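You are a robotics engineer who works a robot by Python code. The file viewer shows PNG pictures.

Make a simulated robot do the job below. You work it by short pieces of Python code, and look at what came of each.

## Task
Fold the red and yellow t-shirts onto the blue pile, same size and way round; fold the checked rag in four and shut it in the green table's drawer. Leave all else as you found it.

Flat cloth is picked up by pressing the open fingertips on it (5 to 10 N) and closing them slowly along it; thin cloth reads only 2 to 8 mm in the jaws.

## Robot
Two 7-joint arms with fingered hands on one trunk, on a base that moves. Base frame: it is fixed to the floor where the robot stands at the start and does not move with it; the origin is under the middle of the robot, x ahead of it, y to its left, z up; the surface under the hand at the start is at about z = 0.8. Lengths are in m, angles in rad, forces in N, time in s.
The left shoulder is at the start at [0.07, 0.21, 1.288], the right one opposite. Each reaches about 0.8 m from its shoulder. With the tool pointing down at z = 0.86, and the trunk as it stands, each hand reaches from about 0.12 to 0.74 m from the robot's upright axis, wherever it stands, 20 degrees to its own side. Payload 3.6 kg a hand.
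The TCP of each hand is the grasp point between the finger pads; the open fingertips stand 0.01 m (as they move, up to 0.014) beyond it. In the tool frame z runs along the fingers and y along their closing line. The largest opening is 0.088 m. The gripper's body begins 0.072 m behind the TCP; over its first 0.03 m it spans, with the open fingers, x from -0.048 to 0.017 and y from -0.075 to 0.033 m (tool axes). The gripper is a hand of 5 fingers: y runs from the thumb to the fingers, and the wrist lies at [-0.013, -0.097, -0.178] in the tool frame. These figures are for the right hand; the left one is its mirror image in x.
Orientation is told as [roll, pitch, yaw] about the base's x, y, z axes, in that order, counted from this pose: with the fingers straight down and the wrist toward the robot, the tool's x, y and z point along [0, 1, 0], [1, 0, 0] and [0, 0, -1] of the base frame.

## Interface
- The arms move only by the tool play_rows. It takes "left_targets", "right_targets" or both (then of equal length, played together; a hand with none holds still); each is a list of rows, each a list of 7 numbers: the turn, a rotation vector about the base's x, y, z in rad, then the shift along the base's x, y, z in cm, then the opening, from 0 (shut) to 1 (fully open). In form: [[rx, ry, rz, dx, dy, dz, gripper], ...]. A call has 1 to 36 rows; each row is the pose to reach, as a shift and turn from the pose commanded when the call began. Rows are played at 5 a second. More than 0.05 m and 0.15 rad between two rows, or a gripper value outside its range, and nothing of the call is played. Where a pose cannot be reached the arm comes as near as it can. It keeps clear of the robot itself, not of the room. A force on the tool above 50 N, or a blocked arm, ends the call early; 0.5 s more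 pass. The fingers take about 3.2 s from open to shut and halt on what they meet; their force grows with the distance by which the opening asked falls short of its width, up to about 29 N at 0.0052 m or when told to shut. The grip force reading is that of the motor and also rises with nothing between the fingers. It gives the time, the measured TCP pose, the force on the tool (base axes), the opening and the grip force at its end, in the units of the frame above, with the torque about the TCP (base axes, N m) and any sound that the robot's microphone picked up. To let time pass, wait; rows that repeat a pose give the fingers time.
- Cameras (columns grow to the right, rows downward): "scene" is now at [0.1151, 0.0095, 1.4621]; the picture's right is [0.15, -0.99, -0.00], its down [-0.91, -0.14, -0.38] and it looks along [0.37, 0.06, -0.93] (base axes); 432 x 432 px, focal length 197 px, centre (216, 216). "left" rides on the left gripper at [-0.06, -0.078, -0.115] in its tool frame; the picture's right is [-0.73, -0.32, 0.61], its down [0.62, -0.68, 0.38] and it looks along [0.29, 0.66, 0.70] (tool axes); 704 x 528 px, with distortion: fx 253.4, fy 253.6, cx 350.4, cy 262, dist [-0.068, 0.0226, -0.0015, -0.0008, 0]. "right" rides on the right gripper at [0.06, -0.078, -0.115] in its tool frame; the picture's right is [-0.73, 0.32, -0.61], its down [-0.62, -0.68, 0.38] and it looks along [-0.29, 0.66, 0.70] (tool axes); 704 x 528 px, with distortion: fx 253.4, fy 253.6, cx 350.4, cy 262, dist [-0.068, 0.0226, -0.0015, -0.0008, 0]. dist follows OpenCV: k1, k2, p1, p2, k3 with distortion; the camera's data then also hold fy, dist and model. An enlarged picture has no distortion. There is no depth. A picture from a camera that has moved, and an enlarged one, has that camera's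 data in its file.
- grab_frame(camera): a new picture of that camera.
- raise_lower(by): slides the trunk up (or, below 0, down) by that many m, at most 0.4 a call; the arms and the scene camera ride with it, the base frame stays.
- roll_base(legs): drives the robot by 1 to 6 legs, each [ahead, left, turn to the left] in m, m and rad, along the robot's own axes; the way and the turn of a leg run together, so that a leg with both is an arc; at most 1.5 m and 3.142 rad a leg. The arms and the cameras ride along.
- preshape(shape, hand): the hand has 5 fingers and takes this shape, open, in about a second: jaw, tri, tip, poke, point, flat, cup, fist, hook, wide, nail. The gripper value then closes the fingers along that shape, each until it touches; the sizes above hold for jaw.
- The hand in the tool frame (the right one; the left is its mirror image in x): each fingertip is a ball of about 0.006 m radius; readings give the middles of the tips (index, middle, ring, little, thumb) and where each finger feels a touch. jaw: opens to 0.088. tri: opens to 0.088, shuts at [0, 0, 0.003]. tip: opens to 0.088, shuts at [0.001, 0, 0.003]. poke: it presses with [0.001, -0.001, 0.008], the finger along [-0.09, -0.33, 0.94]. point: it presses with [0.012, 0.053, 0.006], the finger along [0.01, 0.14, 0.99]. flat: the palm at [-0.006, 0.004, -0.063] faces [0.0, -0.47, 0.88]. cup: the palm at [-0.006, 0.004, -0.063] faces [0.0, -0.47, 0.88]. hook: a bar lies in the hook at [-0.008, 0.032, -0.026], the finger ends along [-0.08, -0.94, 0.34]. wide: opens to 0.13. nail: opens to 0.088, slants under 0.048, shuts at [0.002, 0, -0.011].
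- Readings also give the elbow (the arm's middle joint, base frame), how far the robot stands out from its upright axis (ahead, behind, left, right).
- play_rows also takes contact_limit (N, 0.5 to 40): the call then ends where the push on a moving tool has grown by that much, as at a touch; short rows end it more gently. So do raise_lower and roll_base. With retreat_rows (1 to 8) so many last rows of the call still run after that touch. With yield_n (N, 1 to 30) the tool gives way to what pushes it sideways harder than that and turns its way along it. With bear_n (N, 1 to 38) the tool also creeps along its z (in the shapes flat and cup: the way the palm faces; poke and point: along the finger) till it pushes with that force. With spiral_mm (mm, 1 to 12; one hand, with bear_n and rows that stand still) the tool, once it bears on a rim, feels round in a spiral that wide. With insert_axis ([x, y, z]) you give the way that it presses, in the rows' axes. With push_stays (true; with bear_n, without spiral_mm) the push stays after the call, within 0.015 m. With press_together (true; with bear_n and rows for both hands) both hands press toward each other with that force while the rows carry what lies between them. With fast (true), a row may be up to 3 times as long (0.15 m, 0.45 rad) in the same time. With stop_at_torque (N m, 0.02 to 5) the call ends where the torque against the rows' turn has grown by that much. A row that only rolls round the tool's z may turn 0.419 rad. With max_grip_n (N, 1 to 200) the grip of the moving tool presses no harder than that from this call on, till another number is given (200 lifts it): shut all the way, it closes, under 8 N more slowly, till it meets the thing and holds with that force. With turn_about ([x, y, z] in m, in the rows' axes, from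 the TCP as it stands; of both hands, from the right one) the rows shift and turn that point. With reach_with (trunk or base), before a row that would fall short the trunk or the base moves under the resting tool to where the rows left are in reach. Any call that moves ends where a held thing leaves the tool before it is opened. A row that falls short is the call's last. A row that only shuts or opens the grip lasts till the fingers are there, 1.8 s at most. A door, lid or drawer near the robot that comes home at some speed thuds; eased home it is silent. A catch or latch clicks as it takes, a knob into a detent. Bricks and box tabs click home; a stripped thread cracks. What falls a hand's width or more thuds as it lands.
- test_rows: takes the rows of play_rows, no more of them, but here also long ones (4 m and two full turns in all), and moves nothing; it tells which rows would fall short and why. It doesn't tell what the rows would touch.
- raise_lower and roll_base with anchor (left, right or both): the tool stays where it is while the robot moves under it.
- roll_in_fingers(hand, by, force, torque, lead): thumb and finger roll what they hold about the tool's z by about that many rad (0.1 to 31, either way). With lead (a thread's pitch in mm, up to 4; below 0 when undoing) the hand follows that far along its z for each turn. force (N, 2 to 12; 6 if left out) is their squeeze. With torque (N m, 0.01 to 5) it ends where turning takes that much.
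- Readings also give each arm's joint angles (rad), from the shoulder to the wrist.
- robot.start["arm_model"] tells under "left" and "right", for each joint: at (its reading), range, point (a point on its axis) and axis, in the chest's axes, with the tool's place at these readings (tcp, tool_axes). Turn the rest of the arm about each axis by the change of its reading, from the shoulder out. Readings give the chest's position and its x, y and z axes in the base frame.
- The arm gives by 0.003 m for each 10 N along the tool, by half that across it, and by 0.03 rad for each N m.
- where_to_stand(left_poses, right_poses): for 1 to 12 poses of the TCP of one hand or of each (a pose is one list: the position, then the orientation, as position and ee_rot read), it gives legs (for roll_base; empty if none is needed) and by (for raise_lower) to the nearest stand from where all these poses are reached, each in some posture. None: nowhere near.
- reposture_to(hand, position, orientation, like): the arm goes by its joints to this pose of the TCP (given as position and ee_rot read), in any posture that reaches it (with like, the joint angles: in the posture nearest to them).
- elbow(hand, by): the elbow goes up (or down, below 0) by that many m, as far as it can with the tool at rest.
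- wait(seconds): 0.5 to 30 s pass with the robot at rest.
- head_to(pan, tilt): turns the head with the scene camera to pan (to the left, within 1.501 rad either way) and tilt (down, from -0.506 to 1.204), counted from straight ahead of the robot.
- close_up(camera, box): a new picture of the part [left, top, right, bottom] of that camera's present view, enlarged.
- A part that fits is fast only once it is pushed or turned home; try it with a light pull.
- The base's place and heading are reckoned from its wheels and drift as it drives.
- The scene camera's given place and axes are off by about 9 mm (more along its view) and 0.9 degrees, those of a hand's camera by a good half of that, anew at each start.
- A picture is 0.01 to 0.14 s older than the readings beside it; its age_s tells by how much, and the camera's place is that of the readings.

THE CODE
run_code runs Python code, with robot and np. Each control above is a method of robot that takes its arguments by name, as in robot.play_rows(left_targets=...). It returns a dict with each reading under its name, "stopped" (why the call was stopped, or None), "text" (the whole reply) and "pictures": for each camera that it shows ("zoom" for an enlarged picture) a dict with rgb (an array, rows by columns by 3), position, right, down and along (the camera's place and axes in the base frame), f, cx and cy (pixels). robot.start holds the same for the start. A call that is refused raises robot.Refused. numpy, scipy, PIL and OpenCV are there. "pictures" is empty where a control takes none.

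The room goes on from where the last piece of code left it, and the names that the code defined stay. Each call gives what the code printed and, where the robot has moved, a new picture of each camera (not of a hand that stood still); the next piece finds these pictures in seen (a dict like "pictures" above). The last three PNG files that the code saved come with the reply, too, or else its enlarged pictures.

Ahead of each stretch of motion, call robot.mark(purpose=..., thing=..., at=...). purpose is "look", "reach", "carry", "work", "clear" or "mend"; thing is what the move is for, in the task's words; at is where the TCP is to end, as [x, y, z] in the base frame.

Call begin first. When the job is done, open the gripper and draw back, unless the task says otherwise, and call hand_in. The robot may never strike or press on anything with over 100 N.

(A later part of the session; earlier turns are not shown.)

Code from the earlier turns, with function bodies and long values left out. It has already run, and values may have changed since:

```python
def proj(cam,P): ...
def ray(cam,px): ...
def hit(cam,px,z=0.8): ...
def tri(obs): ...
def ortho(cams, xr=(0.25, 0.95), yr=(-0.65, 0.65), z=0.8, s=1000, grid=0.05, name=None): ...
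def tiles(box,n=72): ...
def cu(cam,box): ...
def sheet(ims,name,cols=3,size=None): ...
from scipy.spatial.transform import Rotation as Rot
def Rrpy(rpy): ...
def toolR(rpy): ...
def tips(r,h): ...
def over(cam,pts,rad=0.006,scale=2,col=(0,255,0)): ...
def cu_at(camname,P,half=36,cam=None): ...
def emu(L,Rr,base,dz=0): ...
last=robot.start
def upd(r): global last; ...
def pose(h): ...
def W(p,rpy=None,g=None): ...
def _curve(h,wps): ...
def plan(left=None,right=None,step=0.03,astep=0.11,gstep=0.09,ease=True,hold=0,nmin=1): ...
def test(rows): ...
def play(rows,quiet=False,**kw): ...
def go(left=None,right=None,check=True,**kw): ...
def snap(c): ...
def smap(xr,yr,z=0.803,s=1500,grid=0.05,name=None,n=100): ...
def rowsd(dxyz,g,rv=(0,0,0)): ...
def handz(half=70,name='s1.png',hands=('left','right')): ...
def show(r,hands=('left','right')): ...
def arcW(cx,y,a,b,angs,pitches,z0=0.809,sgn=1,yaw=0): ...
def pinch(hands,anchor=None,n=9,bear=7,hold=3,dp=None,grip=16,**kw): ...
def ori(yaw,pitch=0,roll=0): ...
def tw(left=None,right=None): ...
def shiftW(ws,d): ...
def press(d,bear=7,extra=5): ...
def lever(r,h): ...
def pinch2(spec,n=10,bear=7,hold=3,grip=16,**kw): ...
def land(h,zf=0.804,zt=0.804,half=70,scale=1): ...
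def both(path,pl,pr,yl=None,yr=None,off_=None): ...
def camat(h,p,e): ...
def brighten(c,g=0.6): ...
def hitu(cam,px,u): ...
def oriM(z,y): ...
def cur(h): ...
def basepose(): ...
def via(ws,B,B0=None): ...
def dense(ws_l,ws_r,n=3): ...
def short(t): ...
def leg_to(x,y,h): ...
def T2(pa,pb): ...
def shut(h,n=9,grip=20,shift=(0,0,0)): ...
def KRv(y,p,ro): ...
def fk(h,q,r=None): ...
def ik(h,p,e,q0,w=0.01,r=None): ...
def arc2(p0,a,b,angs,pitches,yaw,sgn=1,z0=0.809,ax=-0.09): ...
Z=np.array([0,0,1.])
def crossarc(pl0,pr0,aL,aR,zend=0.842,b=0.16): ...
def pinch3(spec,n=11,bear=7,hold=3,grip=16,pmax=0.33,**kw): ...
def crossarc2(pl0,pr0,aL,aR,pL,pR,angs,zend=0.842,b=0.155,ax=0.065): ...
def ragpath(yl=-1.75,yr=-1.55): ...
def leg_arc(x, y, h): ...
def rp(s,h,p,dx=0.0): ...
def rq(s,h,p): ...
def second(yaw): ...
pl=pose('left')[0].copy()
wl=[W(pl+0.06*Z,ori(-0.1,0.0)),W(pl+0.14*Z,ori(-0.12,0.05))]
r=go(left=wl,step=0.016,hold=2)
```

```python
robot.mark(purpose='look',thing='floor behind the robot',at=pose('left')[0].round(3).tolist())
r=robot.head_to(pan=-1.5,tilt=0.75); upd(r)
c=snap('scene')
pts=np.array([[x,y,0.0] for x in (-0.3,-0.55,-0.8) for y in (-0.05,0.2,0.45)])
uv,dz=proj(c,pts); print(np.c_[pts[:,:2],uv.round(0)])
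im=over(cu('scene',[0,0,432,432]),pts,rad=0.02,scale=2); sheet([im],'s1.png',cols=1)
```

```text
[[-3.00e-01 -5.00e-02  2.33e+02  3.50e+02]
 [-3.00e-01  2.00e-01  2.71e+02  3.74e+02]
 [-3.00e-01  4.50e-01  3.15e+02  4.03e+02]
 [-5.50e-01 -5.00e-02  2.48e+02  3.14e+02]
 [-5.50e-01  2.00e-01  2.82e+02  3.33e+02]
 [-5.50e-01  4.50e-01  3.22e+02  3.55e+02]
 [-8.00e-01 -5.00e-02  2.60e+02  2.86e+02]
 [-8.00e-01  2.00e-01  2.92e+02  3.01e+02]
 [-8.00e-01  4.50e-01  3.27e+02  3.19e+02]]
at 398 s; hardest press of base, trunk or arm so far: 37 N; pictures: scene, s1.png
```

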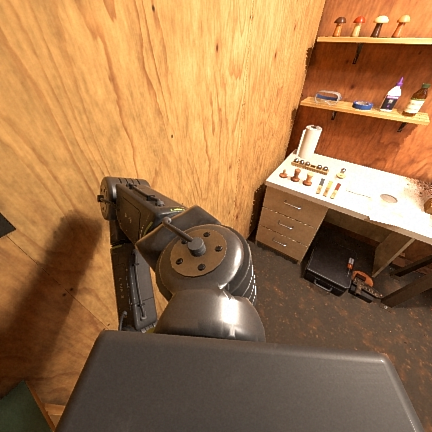

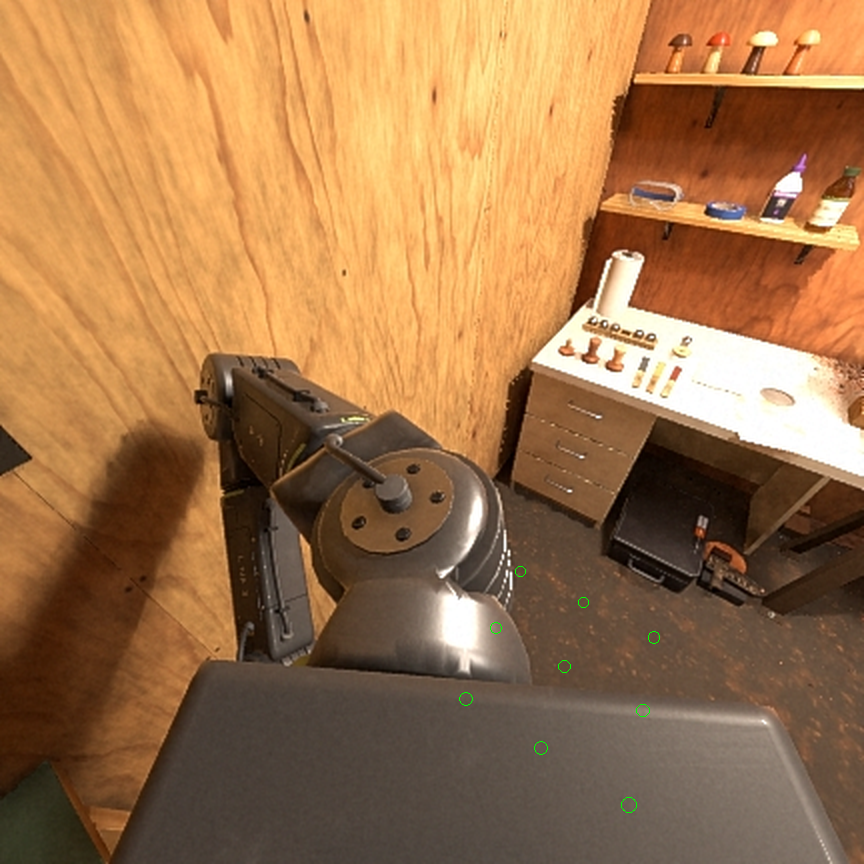

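```python
r=robot.head_to(pan=-0.1,tilt=0.9); upd(r)
b=basepose()
def legs_through(ps):
    out=[]; c=np.array(basepose()[:3])
    for x,y,h in ps:
        th=h-c[2]; d=Rot.from_euler('z',-c[2]).apply([x-c[0],y-c[1],0])[:2]
        if abs(th)<1e-6: v=d
        else:
            V=np.array([[np.sin(th),-(1-np.cos(th))],[1-np.cos(th),np.sin(th)]])/th; v=np.linalg.solve(V,d)
        out.append([round(float(v[0]),4),round(float(v[1]),4),round(float(th),4)]); c=np.array([x,y,h])
    return out
legs=legs_through([(-0.14,0.21,-0.95),(-0.30,0.22,-0.097)])
# sweep check
c=np.array(b[:3]); rel={k:Rot.from_euler('z',-b[2]).apply(np.array(v)-[b[0],b[1],0]) for k,v in dict(L=pose('left')[0],R=pose('right')[0],Re=last['right_elbow'],Le=last['left_elbow']).items()}
for lg in legs:
    for k in range(5):
        for _ in range(20):
            c=c+np.r_[Rot.from_euler('z',c[2]).apply([lg[0],lg[1],0])[:2],lg[2]]/100
        w={k:(Rot.from_euler('z',c[2]).apply(v)+[c[0],c[1],0]) for k,v in rel.items()}
        print(c.round(2),'L',w['L'][:2].round(2),'R',w['R'][:2].round(2),'elbow gap',round(w['Re'][1]-0.07-(-0.472-0.097*(w['Re'][0]-0.23)),3))
print(legs)
```

```text
[ 0.06  0.14 -1.09] L [ 0.38 -0.26] R [ 0.06 -0.23] elbow gap 0.054
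[ 0.01  0.16 -1.06] L [ 0.34 -0.22] R [ 0.03 -0.21] elbow gap 0.062
[-0.04  0.18 -1.02] L [ 0.3  -0.19] R [-0.01 -0.19] elbow gap 0.07
[-0.09  0.2  -0.99] L [ 0.26 -0.17] R [-0.05 -0.17] elbow gap 0.076
[-0.14  0.21 -0.95] L [ 0.23 -0.14] R [-0.09 -0.16] elbow gap 0.08
[-0.17  0.22 -0.78] L [ 0.25 -0.06] R [-0.05 -0.13] elbow gap 0.074
[-0.2   0.23 -0.61] L [0.26 0.03] R [-0.03 -0.1 ] elbow gap 0.077
[-0.24  0.23 -0.44] L [0.25 0.11] R [-0.01 -0.06] elbow gap 0.089
[-0.27  0.23 -0.27] L [0.24 0.19] R [ 0.   -0.02] elbow gap 0.111
[-0.3   0.22 -0.1 ] L [0.2  0.27] R [0.01 0.02] elbow gap 0.14
[[-0.2062, -0.1691, 0.175], [-0.148, -0.0735, 0.853]]
at 400 s; hardest press of base, trunk or arm so far: 37 N; pictures: scene
```

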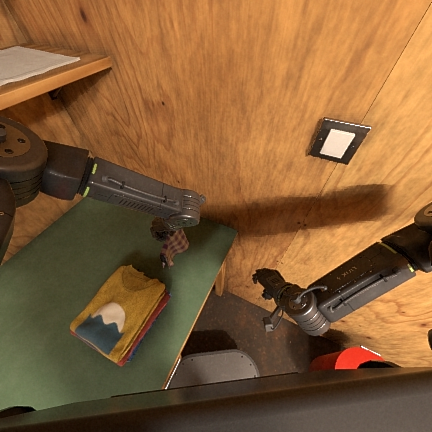

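```python
legs=legs_through([(-0.10,0.175,-1.11),(-0.30,0.22,-0.097)])
c=np.array(b[:3]); gaps=[]
for lg in legs:
    for k in range(5):
        for _ in range(20):
            c=c+np.r_[Rot.from_euler('z',c[2]).apply([lg[0],lg[1],0])[:2],lg[2]]/100
        w={k:(Rot.from_euler('z',c[2]).apply(v)+[c[0],c[1],0]) for k,v in rel.items()}
        gp=w['Re'][1]-0.07-(-0.472-0.097*(w['Re'][0]-0.23)); gaps.append(gp)
        print(c.round(2),'L',w['L'][:2].round(2),'R',w['R'][:2].round(2),'elbow gap',round(gp,3))
assert min(gaps)>0.045
robot.mark(purpose='carry',thing='checked rag',at=[0.2,0.27,0.946])
r=robot.roll_base(legs=legs); upd(r); show(r,('left','right')); print(basepose(),r['stands out'])
```

```text
[ 0.07  0.13 -1.12] L [ 0.37 -0.28] R [ 0.06 -0.24] elbow gap 0.051
[ 0.03  0.14 -1.12] L [ 0.33 -0.26] R [ 0.02 -0.23] elbow gap 0.058
[-0.02  0.15 -1.12] L [ 0.29 -0.25] R [-0.02 -0.22] elbow gap 0.065
[-0.06  0.16 -1.11] L [ 0.25 -0.24] R [-0.06 -0.21] elbow gap 0.071
[-0.1   0.18 -1.11] L [ 0.21 -0.23] R [-0.1  -0.19] elbow gap 0.077
[-0.13  0.2  -0.91] L [ 0.25 -0.13] R [-0.06 -0.16] elbow gap 0.065
[-0.17  0.22 -0.7 ] L [ 0.27 -0.03] R [-0.03 -0.12] elbow gap 0.066
[-0.21  0.23 -0.5 ] L [0.27 0.07] R [-0.01 -0.08] elbow gap 0.079
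[-0.26  0.23 -0.3 ] L [0.24 0.17] R [ 0.01 -0.03] elbow gap 0.104
[-0.3   0.22 -0.1 ] L [0.2  0.27] R [0.01 0.02] elbow gap 0.14
t 404.6 stopped None
  left [0.1991, 0.2776, 0.9463] [0.003, 0.051, 0.929] F [1.3, 0.7, -0.6] Tq [-0.09, 0.1, 0.01] w 0.0068 g 16.1 elb [0.091, 0.4401, 1.314]
    tips [[-0.0055, 0.01, 0.0029], [0.0092, 0.0112, 0.0024], [0.0229, 0.0057, 0.0008], [0.0353, 0.007, -0.0102], [0.0009, -0.003, 0.0002]]
  right [0.0113, 0.0281, 0.8601] [0.0, -0.101, 0.197] F [0.4, 0.3, -0.3] Tq [0.0, 0.04, -0.05] w 0.0313 g 0.0 elb [-0.058, -0.227, 1.214]
    tips [[0.0055, 0.0211, 0.0034], [-0.0093, 0.0207, 0.0031], [-0.023, 0.0221, 0.0001], [-0.0346, 0.0237, -0.0101], [0.0002, -0.022, 0.0023]]
  | hardest press of base, trunk or arm so far: 37 N
  | stops so far: 1
[-0.2998  0.2196 -0.08    1.2832] [0.53, 0.27, 0.32, 0.5]
at 405 s; hardest press of base, trunk or arm so far: 37 N; pictures: scene, right, left
```

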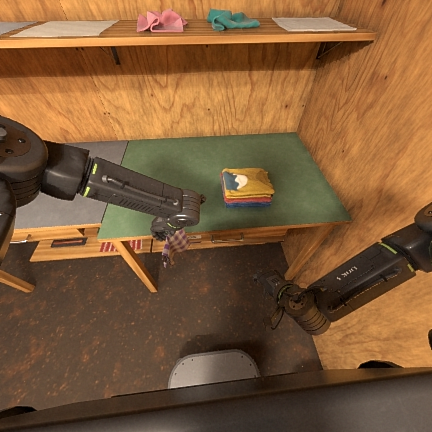

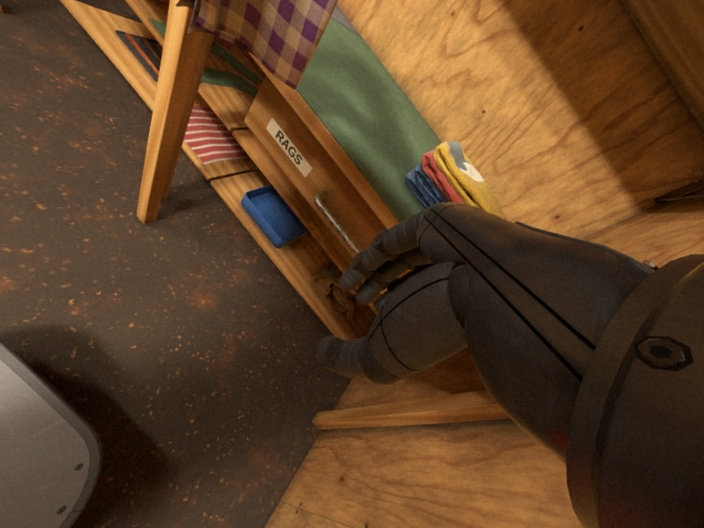

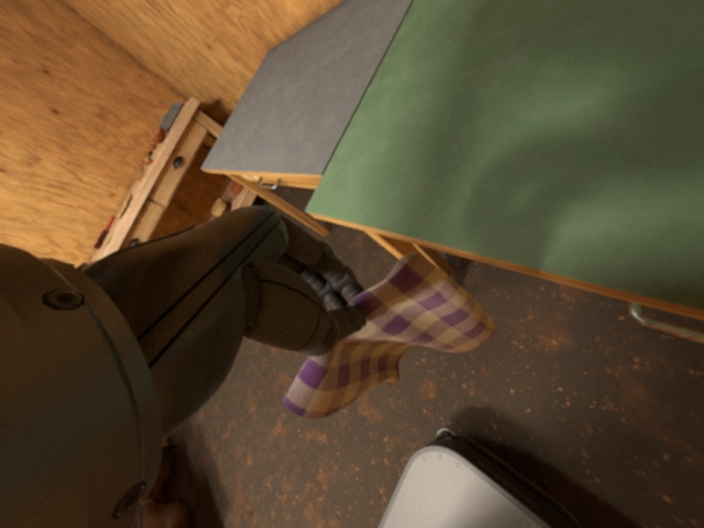

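```python
c1=cu('right',[230,60,430,300]); c2=cu('scene',[165,190,305,290]); c3=cu('left',[580,260,704,380]); c4=cu('scene',[200,215,260,265])
sheet([c1,c2,c3,c4],'s1.png',cols=2); print([c['rgb'].shape for c in (c1,c2,c3,c4)])
```

```text
[(525, 704, 3), (432, 432, 3), (525, 704, 3), (432, 432, 3)]
at 406 s; hardest press of base, trunk or arm so far: 37 N; pictures: s1.png
```

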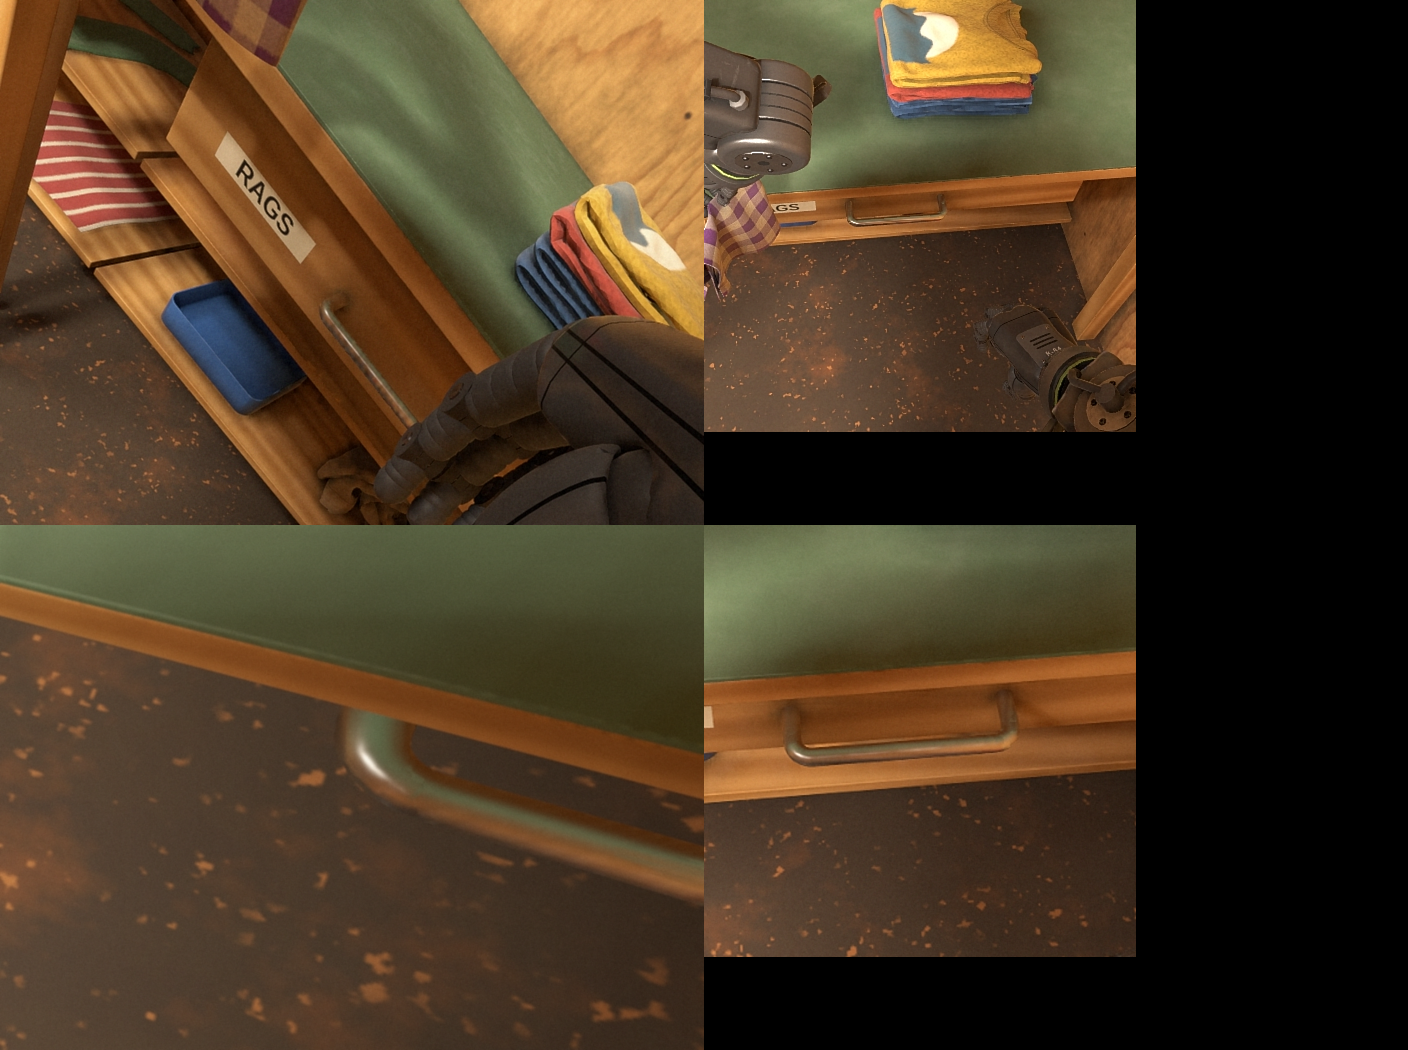

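```python
print('left bend',tri([(c1,(326,310)),(c3,(385,775-525)),(c4,(797-704,754-525))]))
print('left bend RL',tri([(c1,(326,310)),(c3,(385,775-525))]))
print('left root',tri([(c1,(342,299)),(c4,(790-704,712-525))]))
hz=tri([(c1,(326,310)),(c3,(385,775-525))])[0][2]
print('scene ends',hit(c4,(797-704,754-525),hz).round(4),hit(c4,(1010-704,739-525),hz).round(4),'roots',hit(c4,(790-704,712-525),hz).round(4),hit(c4,(1006-704,697-525),hz).round(4))
print('bar in left cam',hit(c3,(430,805-525),hz).round(4),hit(c3,(700,882-525),hz).round(4),' right cam',hit(c1,(340,332),hz).round(4),hit(c1,(410,418),hz).round(4))
print('table edge L',hit(c3,(0,583-525),0.8).round(4),hit(c3,(700,753-525),0.8).round(4),hit(seen['left'],(306,211),0.8).round(4))
print('table edge S',hit(c4,(0,682-525),0.8).round(4),hit(c4,(430,650-525),0.8).round(4))
def hitu(c,px,u,ang=-0.097):
    n=np.array([np.cos(ang),np.sin(ang),0]); o=np.array(c['position']); d=ray(c,px); d=d[1] if isinstance(d,tuple) else d
    return o+d*(u-o@n)/(d@n)
for u in (0.275,0.285,0.295):
    print(u,'front BL',hitu(c1,(167,136),u).round(3),'TL',hitu(c1,(213,40),u).round(3),'root',hitu(c1,(342,299),u).round(3),'BR scene',hitu(c2,(1073-704,200),u).round(3))
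```

```text
left bend (array([0.29422985, 0.12812688, 0.6954802 ]), [0.0015350294793069971, 0.0023476097315153497, 0.003640931129942278])
left bend RL (array([0.29225124, 0.12683064, 0.695543  ]), [1.564153417742593e-05, 1.5641534177397985e-05])
left root (array([0.33425256, 0.1290908 , 0.68740907]), [0.00023061335913242872, 0.00023061335913238766])
scene ends [0.2973 0.1304 0.6955] [ 0.2839 -0.0057  0.6955] roots [0.3292 0.1296 0.6955] [ 0.3154 -0.0114  0.6955]
bar in left cam [0.2877 0.1195 0.6955] [0.2848 0.0837 0.6955]  right cam [0.2864 0.1051 0.6955] [0.2799 0.0114 0.6955]
table edge L [0.2888 0.1974 0.8   ] [0.281  0.1136 0.8   ] [0.3276 0.5839 0.8   ]
table edge S [0.2919 0.184  0.8   ] [ 0.2694 -0.0648  0.8   ]
0.275 front BL [0.308 0.321 0.68 ] TL [0.307 0.319 0.769] root [0.288 0.123 0.718] BR scene [ 0.258 -0.191  0.726]
0.285 front BL [0.318 0.328 0.672] TL [0.318 0.326 0.763] root [0.298 0.124 0.711] BR scene [ 0.267 -0.2    0.709]
0.295 front BL [0.329 0.335 0.665] TL [0.329 0.333 0.758] root [0.309 0.126 0.704] BR scene [ 0.276 -0.208  0.693]
at 406 s; hardest press of base, trunk or arm so far: 37 N; pictures: none, as the robot has not moved
```

```python
ta=-0.094; ud=np.array([np.cos(ta),np.sin(ta),0]); vd=np.array([-np.sin(ta),np.cos(ta),0])
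Hc=np.array([0.283,0.066,0.6955]); hp=-1.0
zt=toolR(ori(ta,hp))[:,2]; print(zt)
def rightseq(pull=0.24):
    g=Hc+0.005*zt
    return [W(g-0.11*zt-0.03*ud,ori(ta,hp),0.42),W(g-0.04*zt,ori(ta,hp),0.42),W(g,ori(ta,hp),0.42),W(g-0.12*ud,ori(ta,hp)),W(g-pull*ud,ori(ta,hp))]
def leftseq():
    return [W([0.185,0.28,0.93],ori(-1.665,0.05)),W([0.185,0.27,0.80],ori(-1.665,0.1)),W([0.18,0.22,0.74],ori(-1.665,0.3)),W([0.175,0.155,0.675],ori(-1.665,0.25)),W([0.172,0.12,0.69],ori(-1.665,0.1)),W([0.172,0.14,0.86],ori(-1.665,0.0))]
b=basepose()
for cz in (1.16,1.12,1.08,1.04):
    B=(b[0],b[1],b[2],cz); R_=rightseq(); L_=leftseq()
    Lall=[W([0.19,0.28,0.93],ori(-0.4,0.05))]+[L_[0]]*len(R_)+L_[1:]; Rall=[R_[0]]+R_+[R_[-1]]*(len(L_)-1)
    try: print(cz,short(tw(via(Lall,B),via(Rall,B))))
    except Exception as ex: print(cz,ex)
```

```text
[ 0.8377561  -0.07898184 -0.54030231]
1.16 every row is in reach
1.12 every row is in reach
1.08 every row is in reach
1.04 every row is in reach
at 406 s; hardest press of base, trunk or arm so far: 37 N; pictures: scene
```

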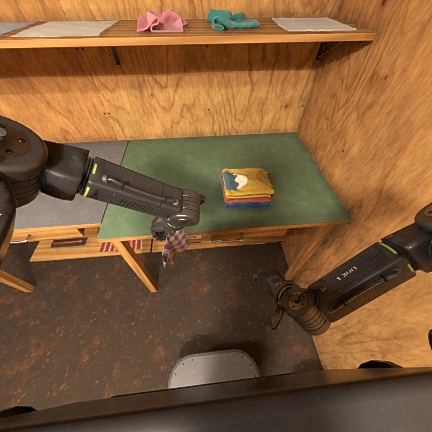

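```python
dz=0.183; B=(b[0],b[1],b[2],b[3]-dz)
R_=rightseq(0.28); R_[2]=W(R_[2][0]+0.03*ud,R_[2][1]); print(short(tw(via([W([0.19,0.28,0.93],ori(-0.4,0.05))]+[leftseq()[0]]*5,B),via([R_[0]]+R_,B))))
R_=rightseq(); L_=leftseq()
wl=via([W([0.19,0.29,0.86],ori(-0.37,0.05)),L_[0]],B); wr=via([W([0.08,0.05,0.735],ori(0.05,-0.6),0.39),R_[0]],B)
robot.mark(purpose='reach',thing="green table's drawer",at=(Hc+0.005*zt).round(3).tolist())
r=go(left=wl,right=wr,step=0.03,astep=0.12)
r=robot.raise_lower(by=-dz); upd(r); show(r,('left','right')); print(basepose(),r['stands out'])
c1=cu_at('right',Hc,110); sheet([over(c1,np.array([Hc,Hc+0.06*vd,Hc-0.06*vd]),rad=0.006,scale=1),cu('left',[200,130,620,445])],'s1.png',cols=2)
```

```text
every row is in reach
t 411.4 stopped None
  left [0.185, 0.2809, 1.1132] [-0.003, 0.052, -1.665] F [0.1, -0.1, -0.6] Tq [-0.02, 0.02, 0.01] w 0.0065 g 16.1 elb [0.032, 0.601, 1.335]
    tips [[-0.005, 0.0101, 0.0037], [0.0086, 0.0095, 0.0027], [0.0229, 0.0057, 0.0008], [0.0353, 0.007, -0.0102], [-0.002, -0.0027, 0.0012]]
  right [0.1647, 0.0779, 0.9358] [0.004, -1.0, -0.098] F [0.9, 0.4, 1.2] Tq [0.06, 0.19, -0.15] w 0.0364 g 0.0 elb [-0.142, -0.17, 1.053]
    tips [[0.0048, 0.0239, 0.0024], [-0.0087, 0.0242, 0.0041], [-0.0227, 0.0252, 0.0001], [-0.0361, 0.0262, -0.0095], [-0.0008, -0.0233, 0.0022]]
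  | hardest press of base, trunk or arm so far: 37 N
  | stops so far: 1
t 414.2 stopped None
  left [0.1851, 0.281, 0.9313] [-0.003, 0.052, -1.665] F [0.3, -0.3, 0.0] Tq [0.05, 0.03, -0.01] w 0.0065 g 16.1 elb [0.032, 0.601, 1.152]
    tips [[-0.005, 0.0101, 0.0037], [0.0086, 0.0095, 0.0027], [0.0229, 0.0057, 0.0008], [0.0353, 0.007, -0.0102], [-0.002, -0.0027, 0.0012]]
  right [0.1645, 0.0781, 0.7535] [0.005, -1.0, -0.098] F [1.2, 0.3, 1.1] Tq [0.08, 0.16, -0.13] w 0.0364 g 0.0 elb [-0.142, -0.17, 0.87]
    tips [[0.0048, 0.0239, 0.0024], [-0.0087, 0.0242, 0.0041], [-0.0227, 0.0252, 0.0001], [-0.0361, 0.0262, -0.0095], [-0.0008, -0.0233, 0.0022]]
  | hardest press of base, trunk or arm so far: 37 N
  | stops so far: 1
[-0.2997  0.2196 -0.08    1.1002] [0.55, 0.27, 0.48, 0.44]
at 414 s; hardest press of base, trunk or arm so far: 37 N; pictures: scene, right, left, s1.png
```

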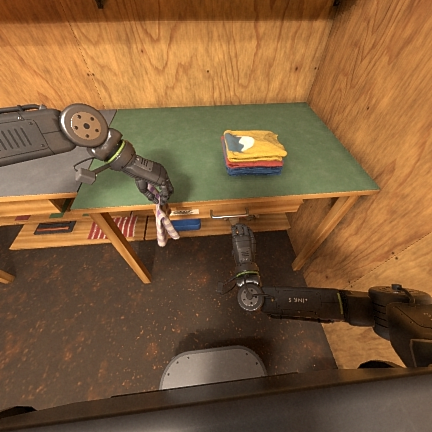

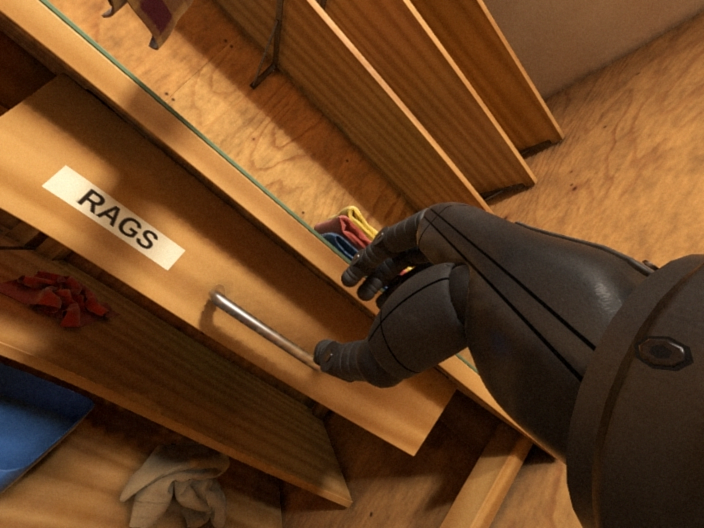

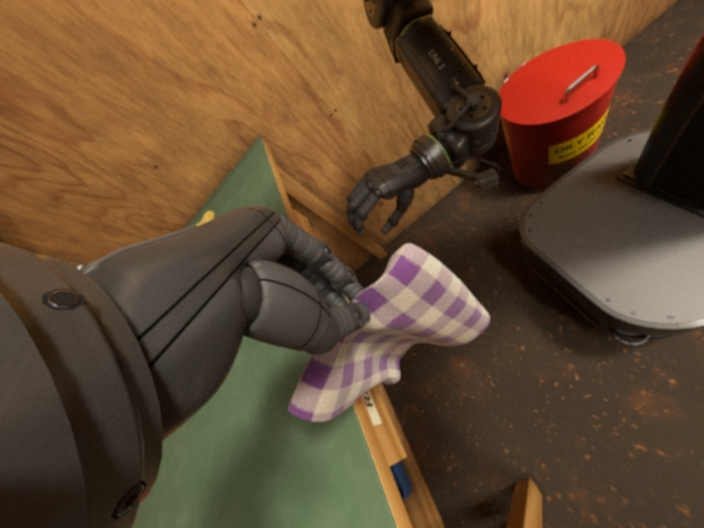

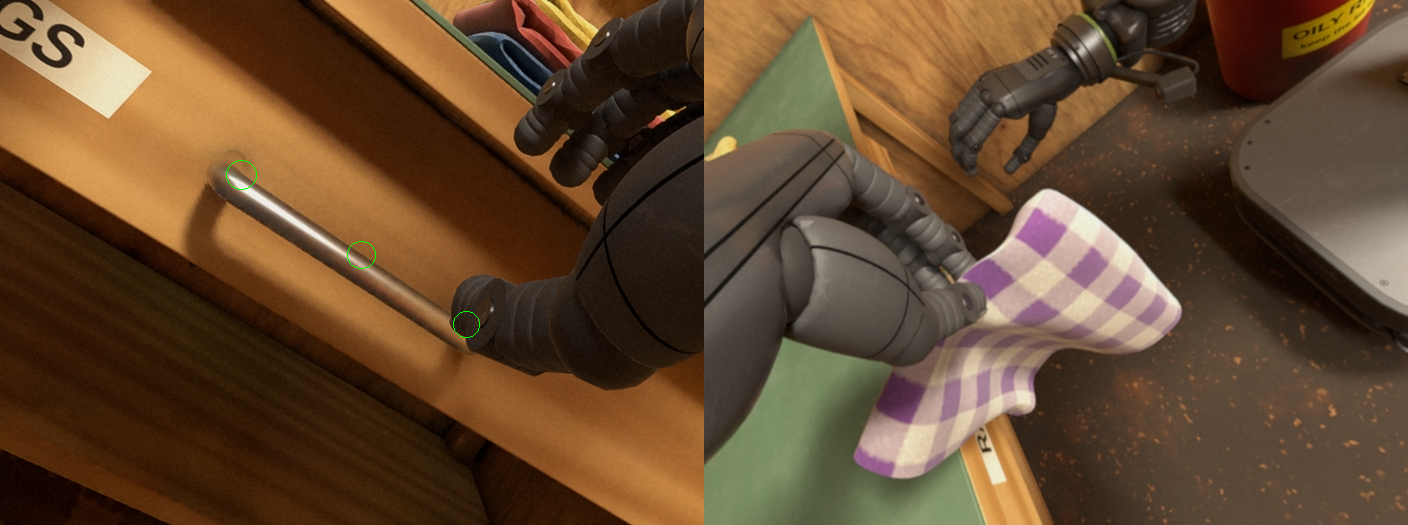

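```python
p1,e1=tri([(c1,(226,178)),(c3,(385,250))]); print(p1,e1)
# bar line: intersect the right-camera plane with the left-camera plane
def plane(c,a,b_):
    o=np.array(c['position']); da=ray(c,a); db=ray(c,b_)
    da=da[1] if isinstance(da,tuple) else da; db=db[1] if isinstance(db,tuple) else db
    n=np.cross(da,db); n/=np.linalg.norm(n); return n,n@o
n1,d1=plane(c1,(270,213),(440,322)); n2,d2=plane(c3,(450,287),(700,357))
for y in (0.11,0.066):
    A=np.array([[n1[0],n1[2]],[n2[0],n2[2]]]); print(y,np.linalg.solve(A,[d1-n1[1]*y,d2-n2[1]*y]))
A=np.array([[n1[0],n1[2]],[n2[0],n2[2]]]); s=np.linalg.solve(A,[d1-n1[1]*0.11,d2-n2[1]*0.11])
Hc=np.array([s[0],0.11,s[1]])-0.044*vd; print(Hc)
print('front',hitu(c1,(235,158),0.312).round(3), 'bottom edge',hitu(c1,(200,268),0.312).round(3))
```

```text
[0.29350845 0.12754346 0.69044838] [0.001491680207195351, 0.00149168020719539]
0.11 [0.28827235 0.68902308]
0.066 [0.28500784 0.68922146]
[0.28414244 0.06619425 0.68902308]
front [0.326 0.129 0.692] bottom edge [0.324 0.109 0.644]
at 414 s; hardest press of base, trunk or arm so far: 37 N; pictures: none, as the robot has not moved
```

```python
Hc=np.array([0.284,0.066,0.690]); g=Hc+0.005*zt
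robot.mark(purpose='reach',thing="green table's drawer",at=g.round(3).tolist())
r=go(right=[W(g-0.04*zt,ori(ta,hp),0.40),W(g,ori(ta,hp),0.36)],step=0.018)
if r['stopped'] is None and np.linalg.norm(r['right_wrist_force'])<5:
    r=shut('right',n=6,grip=25)
handz(90,hands=('right',))
```

```text
t 416.8 stopped None
  right [0.2881, 0.0658, 0.6862] [-0.014, -1.0, -0.084] F [0.8, 0.3, 1.3] Tq [0.06, 0.17, -0.15] w 0.0326 g 0.1 elb [-0.103, -0.098, 0.849]
    tips [[0.0047, 0.0223, 0.0023], [-0.0087, 0.0204, 0.0028], [-0.0237, 0.0223, -0.0002], [-0.0362, 0.0244, -0.0106], [-0.0004, -0.0222, 0.0018]]
  | hardest press of base, trunk or arm so far: 37 N
  | stops so far: 1
t 419.5 stopped None
  right [0.2899, 0.065, 0.6833] [-0.024, -0.997, -0.073] F [3.76, 0.21, 0.86] Tq [-0.1, 0.2, -0.07] w 0.0058 g 24.6 elb [-0.102, -0.098, 0.849]
    tips [[0.0061, 0.0051, 0.0021], [-0.0091, 0.0043, 0.001], [-0.023, 0.0103, -0.0013], [-0.0362, 0.0124, -0.0103], [0.0016, -0.0016, -0.0019]]
  | right_touch: [[0.0059, 0.0063, -0.005], [-0.0094, 0.0062, -0.004], [-0.0233, 0.0069, -0.0054], [-0.0363, 0.0104, -0.0103], [0.0016, -0.0013, -0.0062]]
  | hardest press of base, trunk or arm so far: 37 N
  | stops so far: 1
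at 420 s; hardest press of base, trunk or arm so far: 37 N; pictures: scene, right, s1.png
```

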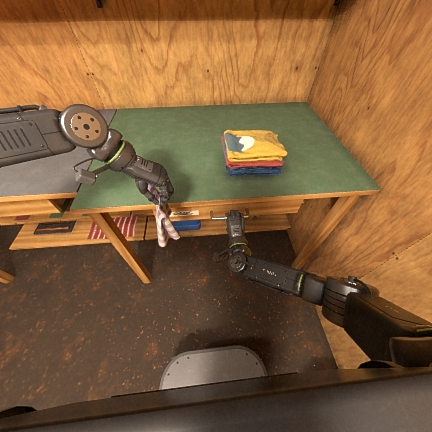

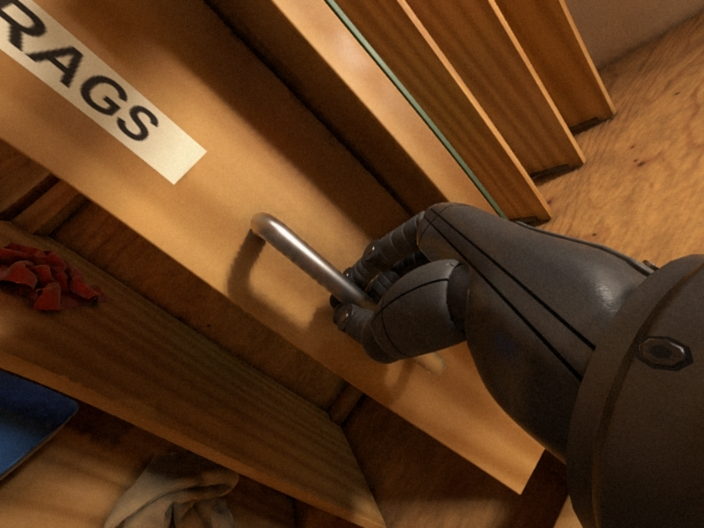

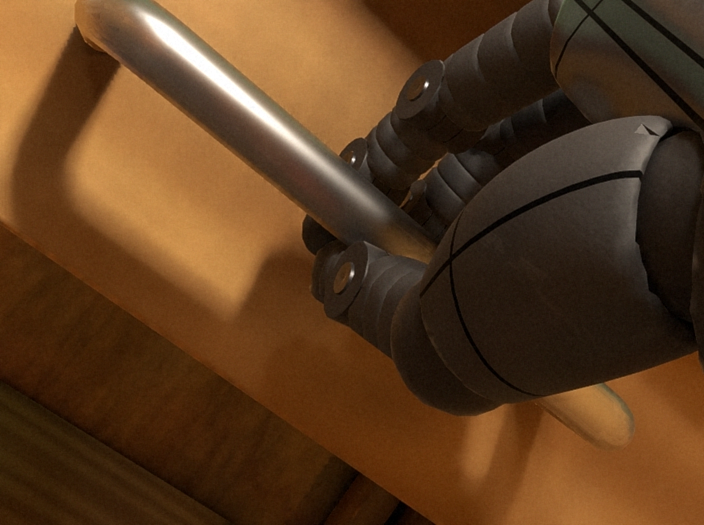

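```python
def ramp(D,v=0.013,a=3):
    n=int(np.ceil(D/v))+a; w=np.ones(n); w[:a]=np.linspace(0.3,0.85,a); w[-a:]=np.linspace(0.85,0.3,a); return np.cumsum(w)/w.sum()*D
p_closed=pose('right')[0].copy()
robot.mark(purpose='work',thing="green table's drawer",at=(p_closed-0.22*ud).round(3).tolist())
rows={'right_targets':[rowsd(-ud*s,0.0) for s in ramp(0.22)]}
print(short(test(rows)))
r=play(rows,yield_n=6)
print(np.round(pose('right')[0]-p_closed,4))
```

```text
every row is in reach
t 424.0 stopped None
  right [0.0724, 0.0841, 0.6834] [-0.023, -0.997, -0.075] F [5.9, -0.9, -2.8] Tq [-0.03, 0.18, -0.15] w 0.0027 g 24.4 elb [-0.228, -0.15, 0.835]
    tips [[0.0086, 0.0054, 0.0024], [-0.008, 0.0025, 0.001], [-0.0216, 0.0092, -0.0009], [-0.0365, 0.0117, -0.0103], [0.0009, -0.0008, 0.0]]
  | right_touch: [[0.0081, 0.006, -0.0049], [-0.0077, 0.0045, -0.0052], [-0.0241, 0.0069, -0.0062], [-0.036, 0.0095, -0.0104], [0.0019, -0.0004, -0.0062]]
  | hardest press of base, trunk or arm so far: 37 N
  | stops so far: 1
[-2.175e-01  1.910e-02  1.000e-04]
at 424 s; hardest press of base, trunk or arm so far: 37 N; pictures: scene, right
```

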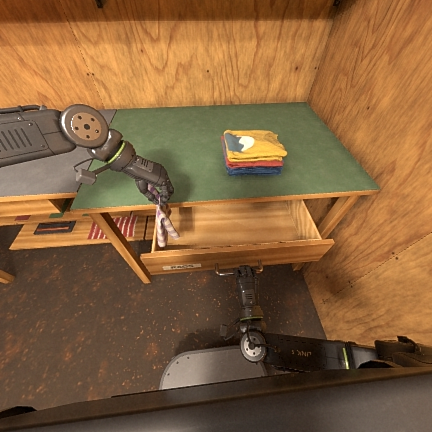

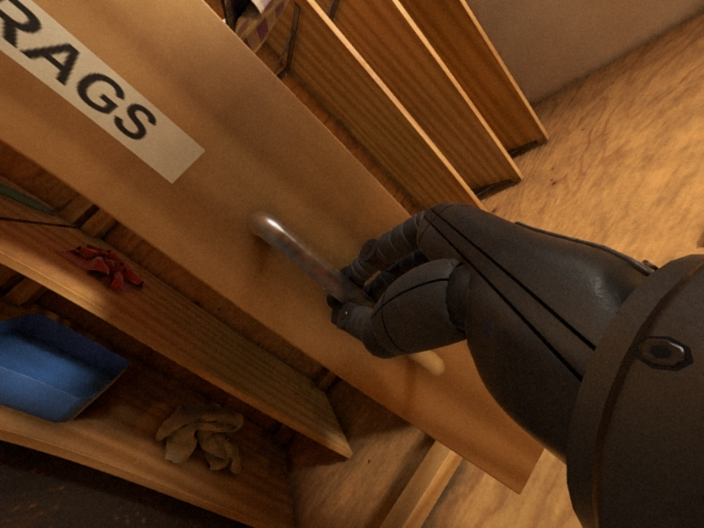

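```python
sl=snap('left'); cs_=cu('scene',[130,150,350,290]); cl=cu('left',[250,60,704,528]); cs2=cu('scene',[130,185,230,285]); 
sheet([cl,cs_,cs2],'s1.png',cols=2)
```

```text
at 424 s; hardest press of base, trunk or arm so far: 37 N; pictures: s1.png
```

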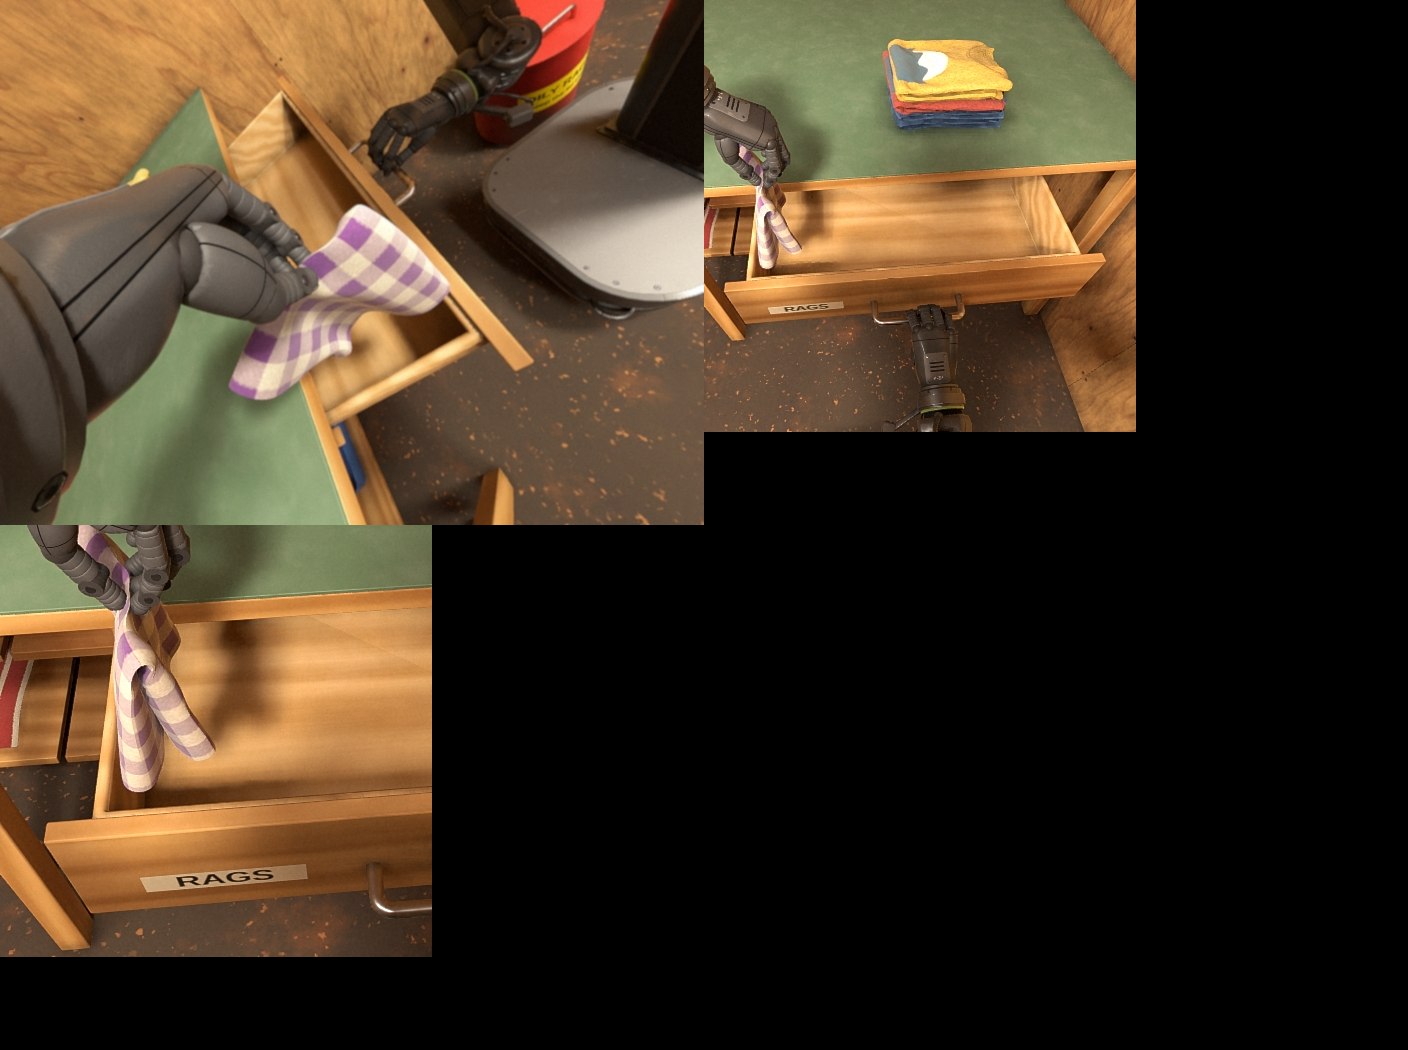

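```python
print('front top-left outer',tri([(cl,(533,363)),(cs2,(45,840-525))]))
print('front top-left inner',tri([(cl,(516,371)),(cs2,(47,823-525))]))
print('box inner corner top L',tri([(cl,(470,330)),(cs2,(104,811-525))]))
print('front top right',tri([(cl,(283,75)),(cs_,(1105-704,259))]))
zr=0.74
print('rim: inner L',hit(cl,(470,330),0.735).round(3),'L at table',hit(cl,(328,414),0.735).round(3),'inner R',hit(cl,(284,95),0.735).round(3))
# floor: right wall's lower edge
for zf in (0.64,0.65,0.66,0.67):
    print(zf,'L-cam floor corner R',hit(cl,(305,130),zf).round(3),'floor edge R',hit(cl,(243,180),zf).round(3),'scene floor edge R',hit(cs_,(1035-704,250),zf).round(3),hit(cs_,(1014-704,180),zf).round(3),'scene floor edge L',hit(cs2,(146,800-525),zf).round(3))
print('rag low thumb half',tri([(cl,(447,292)),(cs2,(140,791-525))]))
print('table edge',hit(cl,(328,420),0.8).round(3),hit(cl,(203,90),0.8).round(3))
```

```text
front top-left outer (array([0.12701464, 0.36766968, 0.77419165]), [0.0006793095434182547, 0.0006793095434182577])
front top-left inner (array([0.13936738, 0.36658798, 0.77485841]), [0.0009485350654407142, 0.0009485350654408077])
box inner corner top L (array([0.14354724, 0.32989522, 0.77181965]), [0.0007720979698139523, 0.0007720979698140407])
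front top right (array([ 0.07231059, -0.2056666 ,  0.77330228]), [0.004459308740040784, 0.004459308740040835])
rim: inner L [0.146 0.326 0.735] L at table [0.322 0.313 0.735] inner R [ 0.093 -0.213  0.735]
0.64 L-cam floor corner R [ 0.112 -0.202  0.64 ] floor edge R [ 0.32  -0.256  0.64 ] scene floor edge R [ 0.182 -0.189  0.64 ] [ 0.366 -0.223  0.64 ] scene floor edge L [0.225 0.328 0.64 ]
0.65 L-cam floor corner R [ 0.112 -0.189  0.65 ] floor edge R [ 0.315 -0.241  0.65 ] scene floor edge R [ 0.177 -0.183  0.65 ] [ 0.358 -0.217  0.65 ] scene floor edge L [0.219 0.326 0.65 ]
0.66 L-cam floor corner R [ 0.113 -0.175  0.66 ] floor edge R [ 0.31  -0.226  0.66 ] scene floor edge R [ 0.171 -0.177  0.66 ] [ 0.35 -0.21  0.66] scene floor edge L [0.213 0.324 0.66 ]
0.67 L-cam floor corner R [ 0.113 -0.161  0.67 ] floor edge R [ 0.306 -0.211  0.67 ] scene floor edge R [ 0.166 -0.171  0.67 ] [ 0.342 -0.204  0.67 ] scene floor edge L [0.207 0.322 0.67 ]
rag low thumb half (array([0.1362756 , 0.30136475, 0.80011913]), [0.001307620658070511, 0.0013076206580704959])
table edge [0.285 0.326 0.8  ] [ 0.223 -0.427  0.8  ]
at 424 s; hardest press of base, trunk or arm so far: 37 N; pictures: none, as the robot has not moved
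```

```python
robot.mark(purpose='work',thing="green table's drawer",at=(pose('right')[0]-0.045*ud).round(3).tolist())
dirp=(pose('right')[0]-p_closed); dirp[2]=0; dirp/=np.linalg.norm(dirp); print(dirp)
rows={'right_targets':[rowsd(dirp*s,0.0) for s in (0.005,0.013,0.022,0.031,0.039,0.045)]}
print(short(test(rows)))
r=play(rows,yield_n=6,contact_limit=14)
print(np.round(pose('right')[0]-p_closed,4))
```

```text
[-0.99616633  0.08747943  0.        ]
every row is in reach
t 426.3 stopped None
  right [0.0272, 0.0882, 0.6834] [-0.024, -0.997, -0.075] F [6.0, -0.4, -2.5] Tq [-0.03, 0.21, -0.07] w 0.0027 g 25.1 elb [-0.252, -0.153, 0.835]
    tips [[0.0086, 0.0054, 0.0024], [-0.008, 0.0025, 0.001], [-0.0216, 0.0092, -0.0009], [-0.0365, 0.0117, -0.0103], [0.0009, -0.0008, 0.0]]
  | right_touch: [[0.0084, 0.0069, -0.0047], [-0.0073, 0.0043, -0.0043], [-0.0244, 0.0073, -0.0061], [-0.0367, 0.009, -0.0102], [0.0018, -0.0006, -0.0062]]
  | hardest press of base, trunk or arm so far: 37 N
  | stops so far: 1
[-2.627e-01  2.320e-02  1.000e-04]
at 426 s; hardest press of base, trunk or arm so far: 37 N; pictures: scene, right
```

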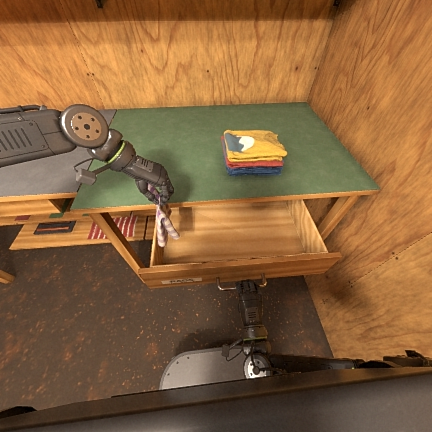

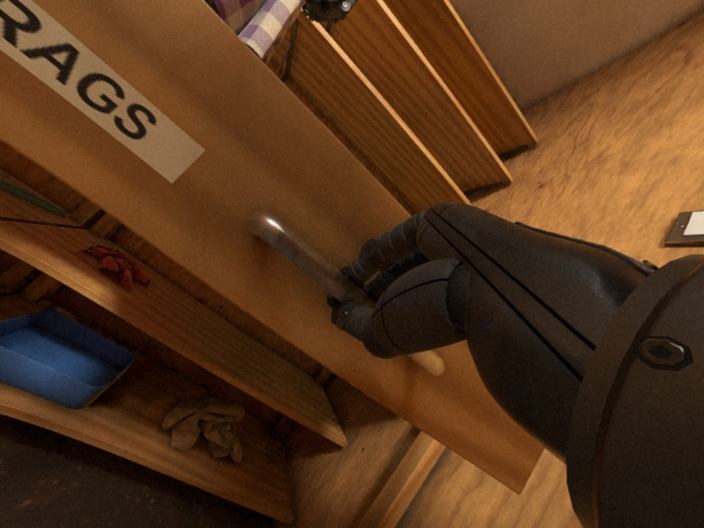

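```python
def uv(u,v,z): return u*ud+v*vd+z*Z
yl=ta-np.pi/2
wl=[W(uv(0.166,0.287,0.86),ori(yl,0.03)),W(uv(0.168,0.268,0.802),ori(yl,0.03)),W(uv(0.168,0.233,0.783),ori(yl,0.08)),W(uv(0.168,0.198,0.765),ori(yl,0.14)),W(uv(0.168,0.163,0.737),ori(yl,0.22)),W(uv(0.168,0.13,0.707),ori(yl,0.3))]
wl2=[W(uv(0.168,0.108,0.686),ori(yl,0.35)),W(uv(0.168,0.075,0.69),ori(yl,0.2)),W(uv(0.168,0.09,0.82),ori(yl,0.05))]
print(tw(wl+wl2,None))
robot.mark(purpose='carry',thing='checked rag',at=wl2[0][0].round(3).tolist())
r=go(left=wl,step=0.016)
cl=cu('left',[230,130,704,528]); cs_=cu_at('scene',uv(0.168,0.17,0.68),30)
sheet([cl,cs_],'s1.png',cols=2)
```

```text
every row is in reach
t 432.0 stopped None
  left [0.1787, 0.1135, 0.7075] [0.0, 0.298, -1.665] F [0.2, -0.3, -1.2] Tq [0.04, 0.04, -0.02] w 0.0065 g 16.4 elb [0.086, 0.389, 1.046]
    tips [[-0.005, 0.0101, 0.0037], [0.0086, 0.0095, 0.0027], [0.0229, 0.0057, 0.0008], [0.0353, 0.007, -0.0102], [-0.002, -0.0027, 0.0012]]
  | right_touch: [[0.0087, 0.0052, -0.0051], [-0.0068, 0.0039, -0.0043], [-0.0228, 0.0071, -0.0056], [-0.0362, 0.0093, -0.01], [0.0025, -0.0008, -0.0066]]
  | hardest press of base, trunk or arm so far: 37 N
  | stops so far: 1
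at 432 s; hardest press of base, trunk or arm so far: 37 N; pictures: scene, left, s1.png
```

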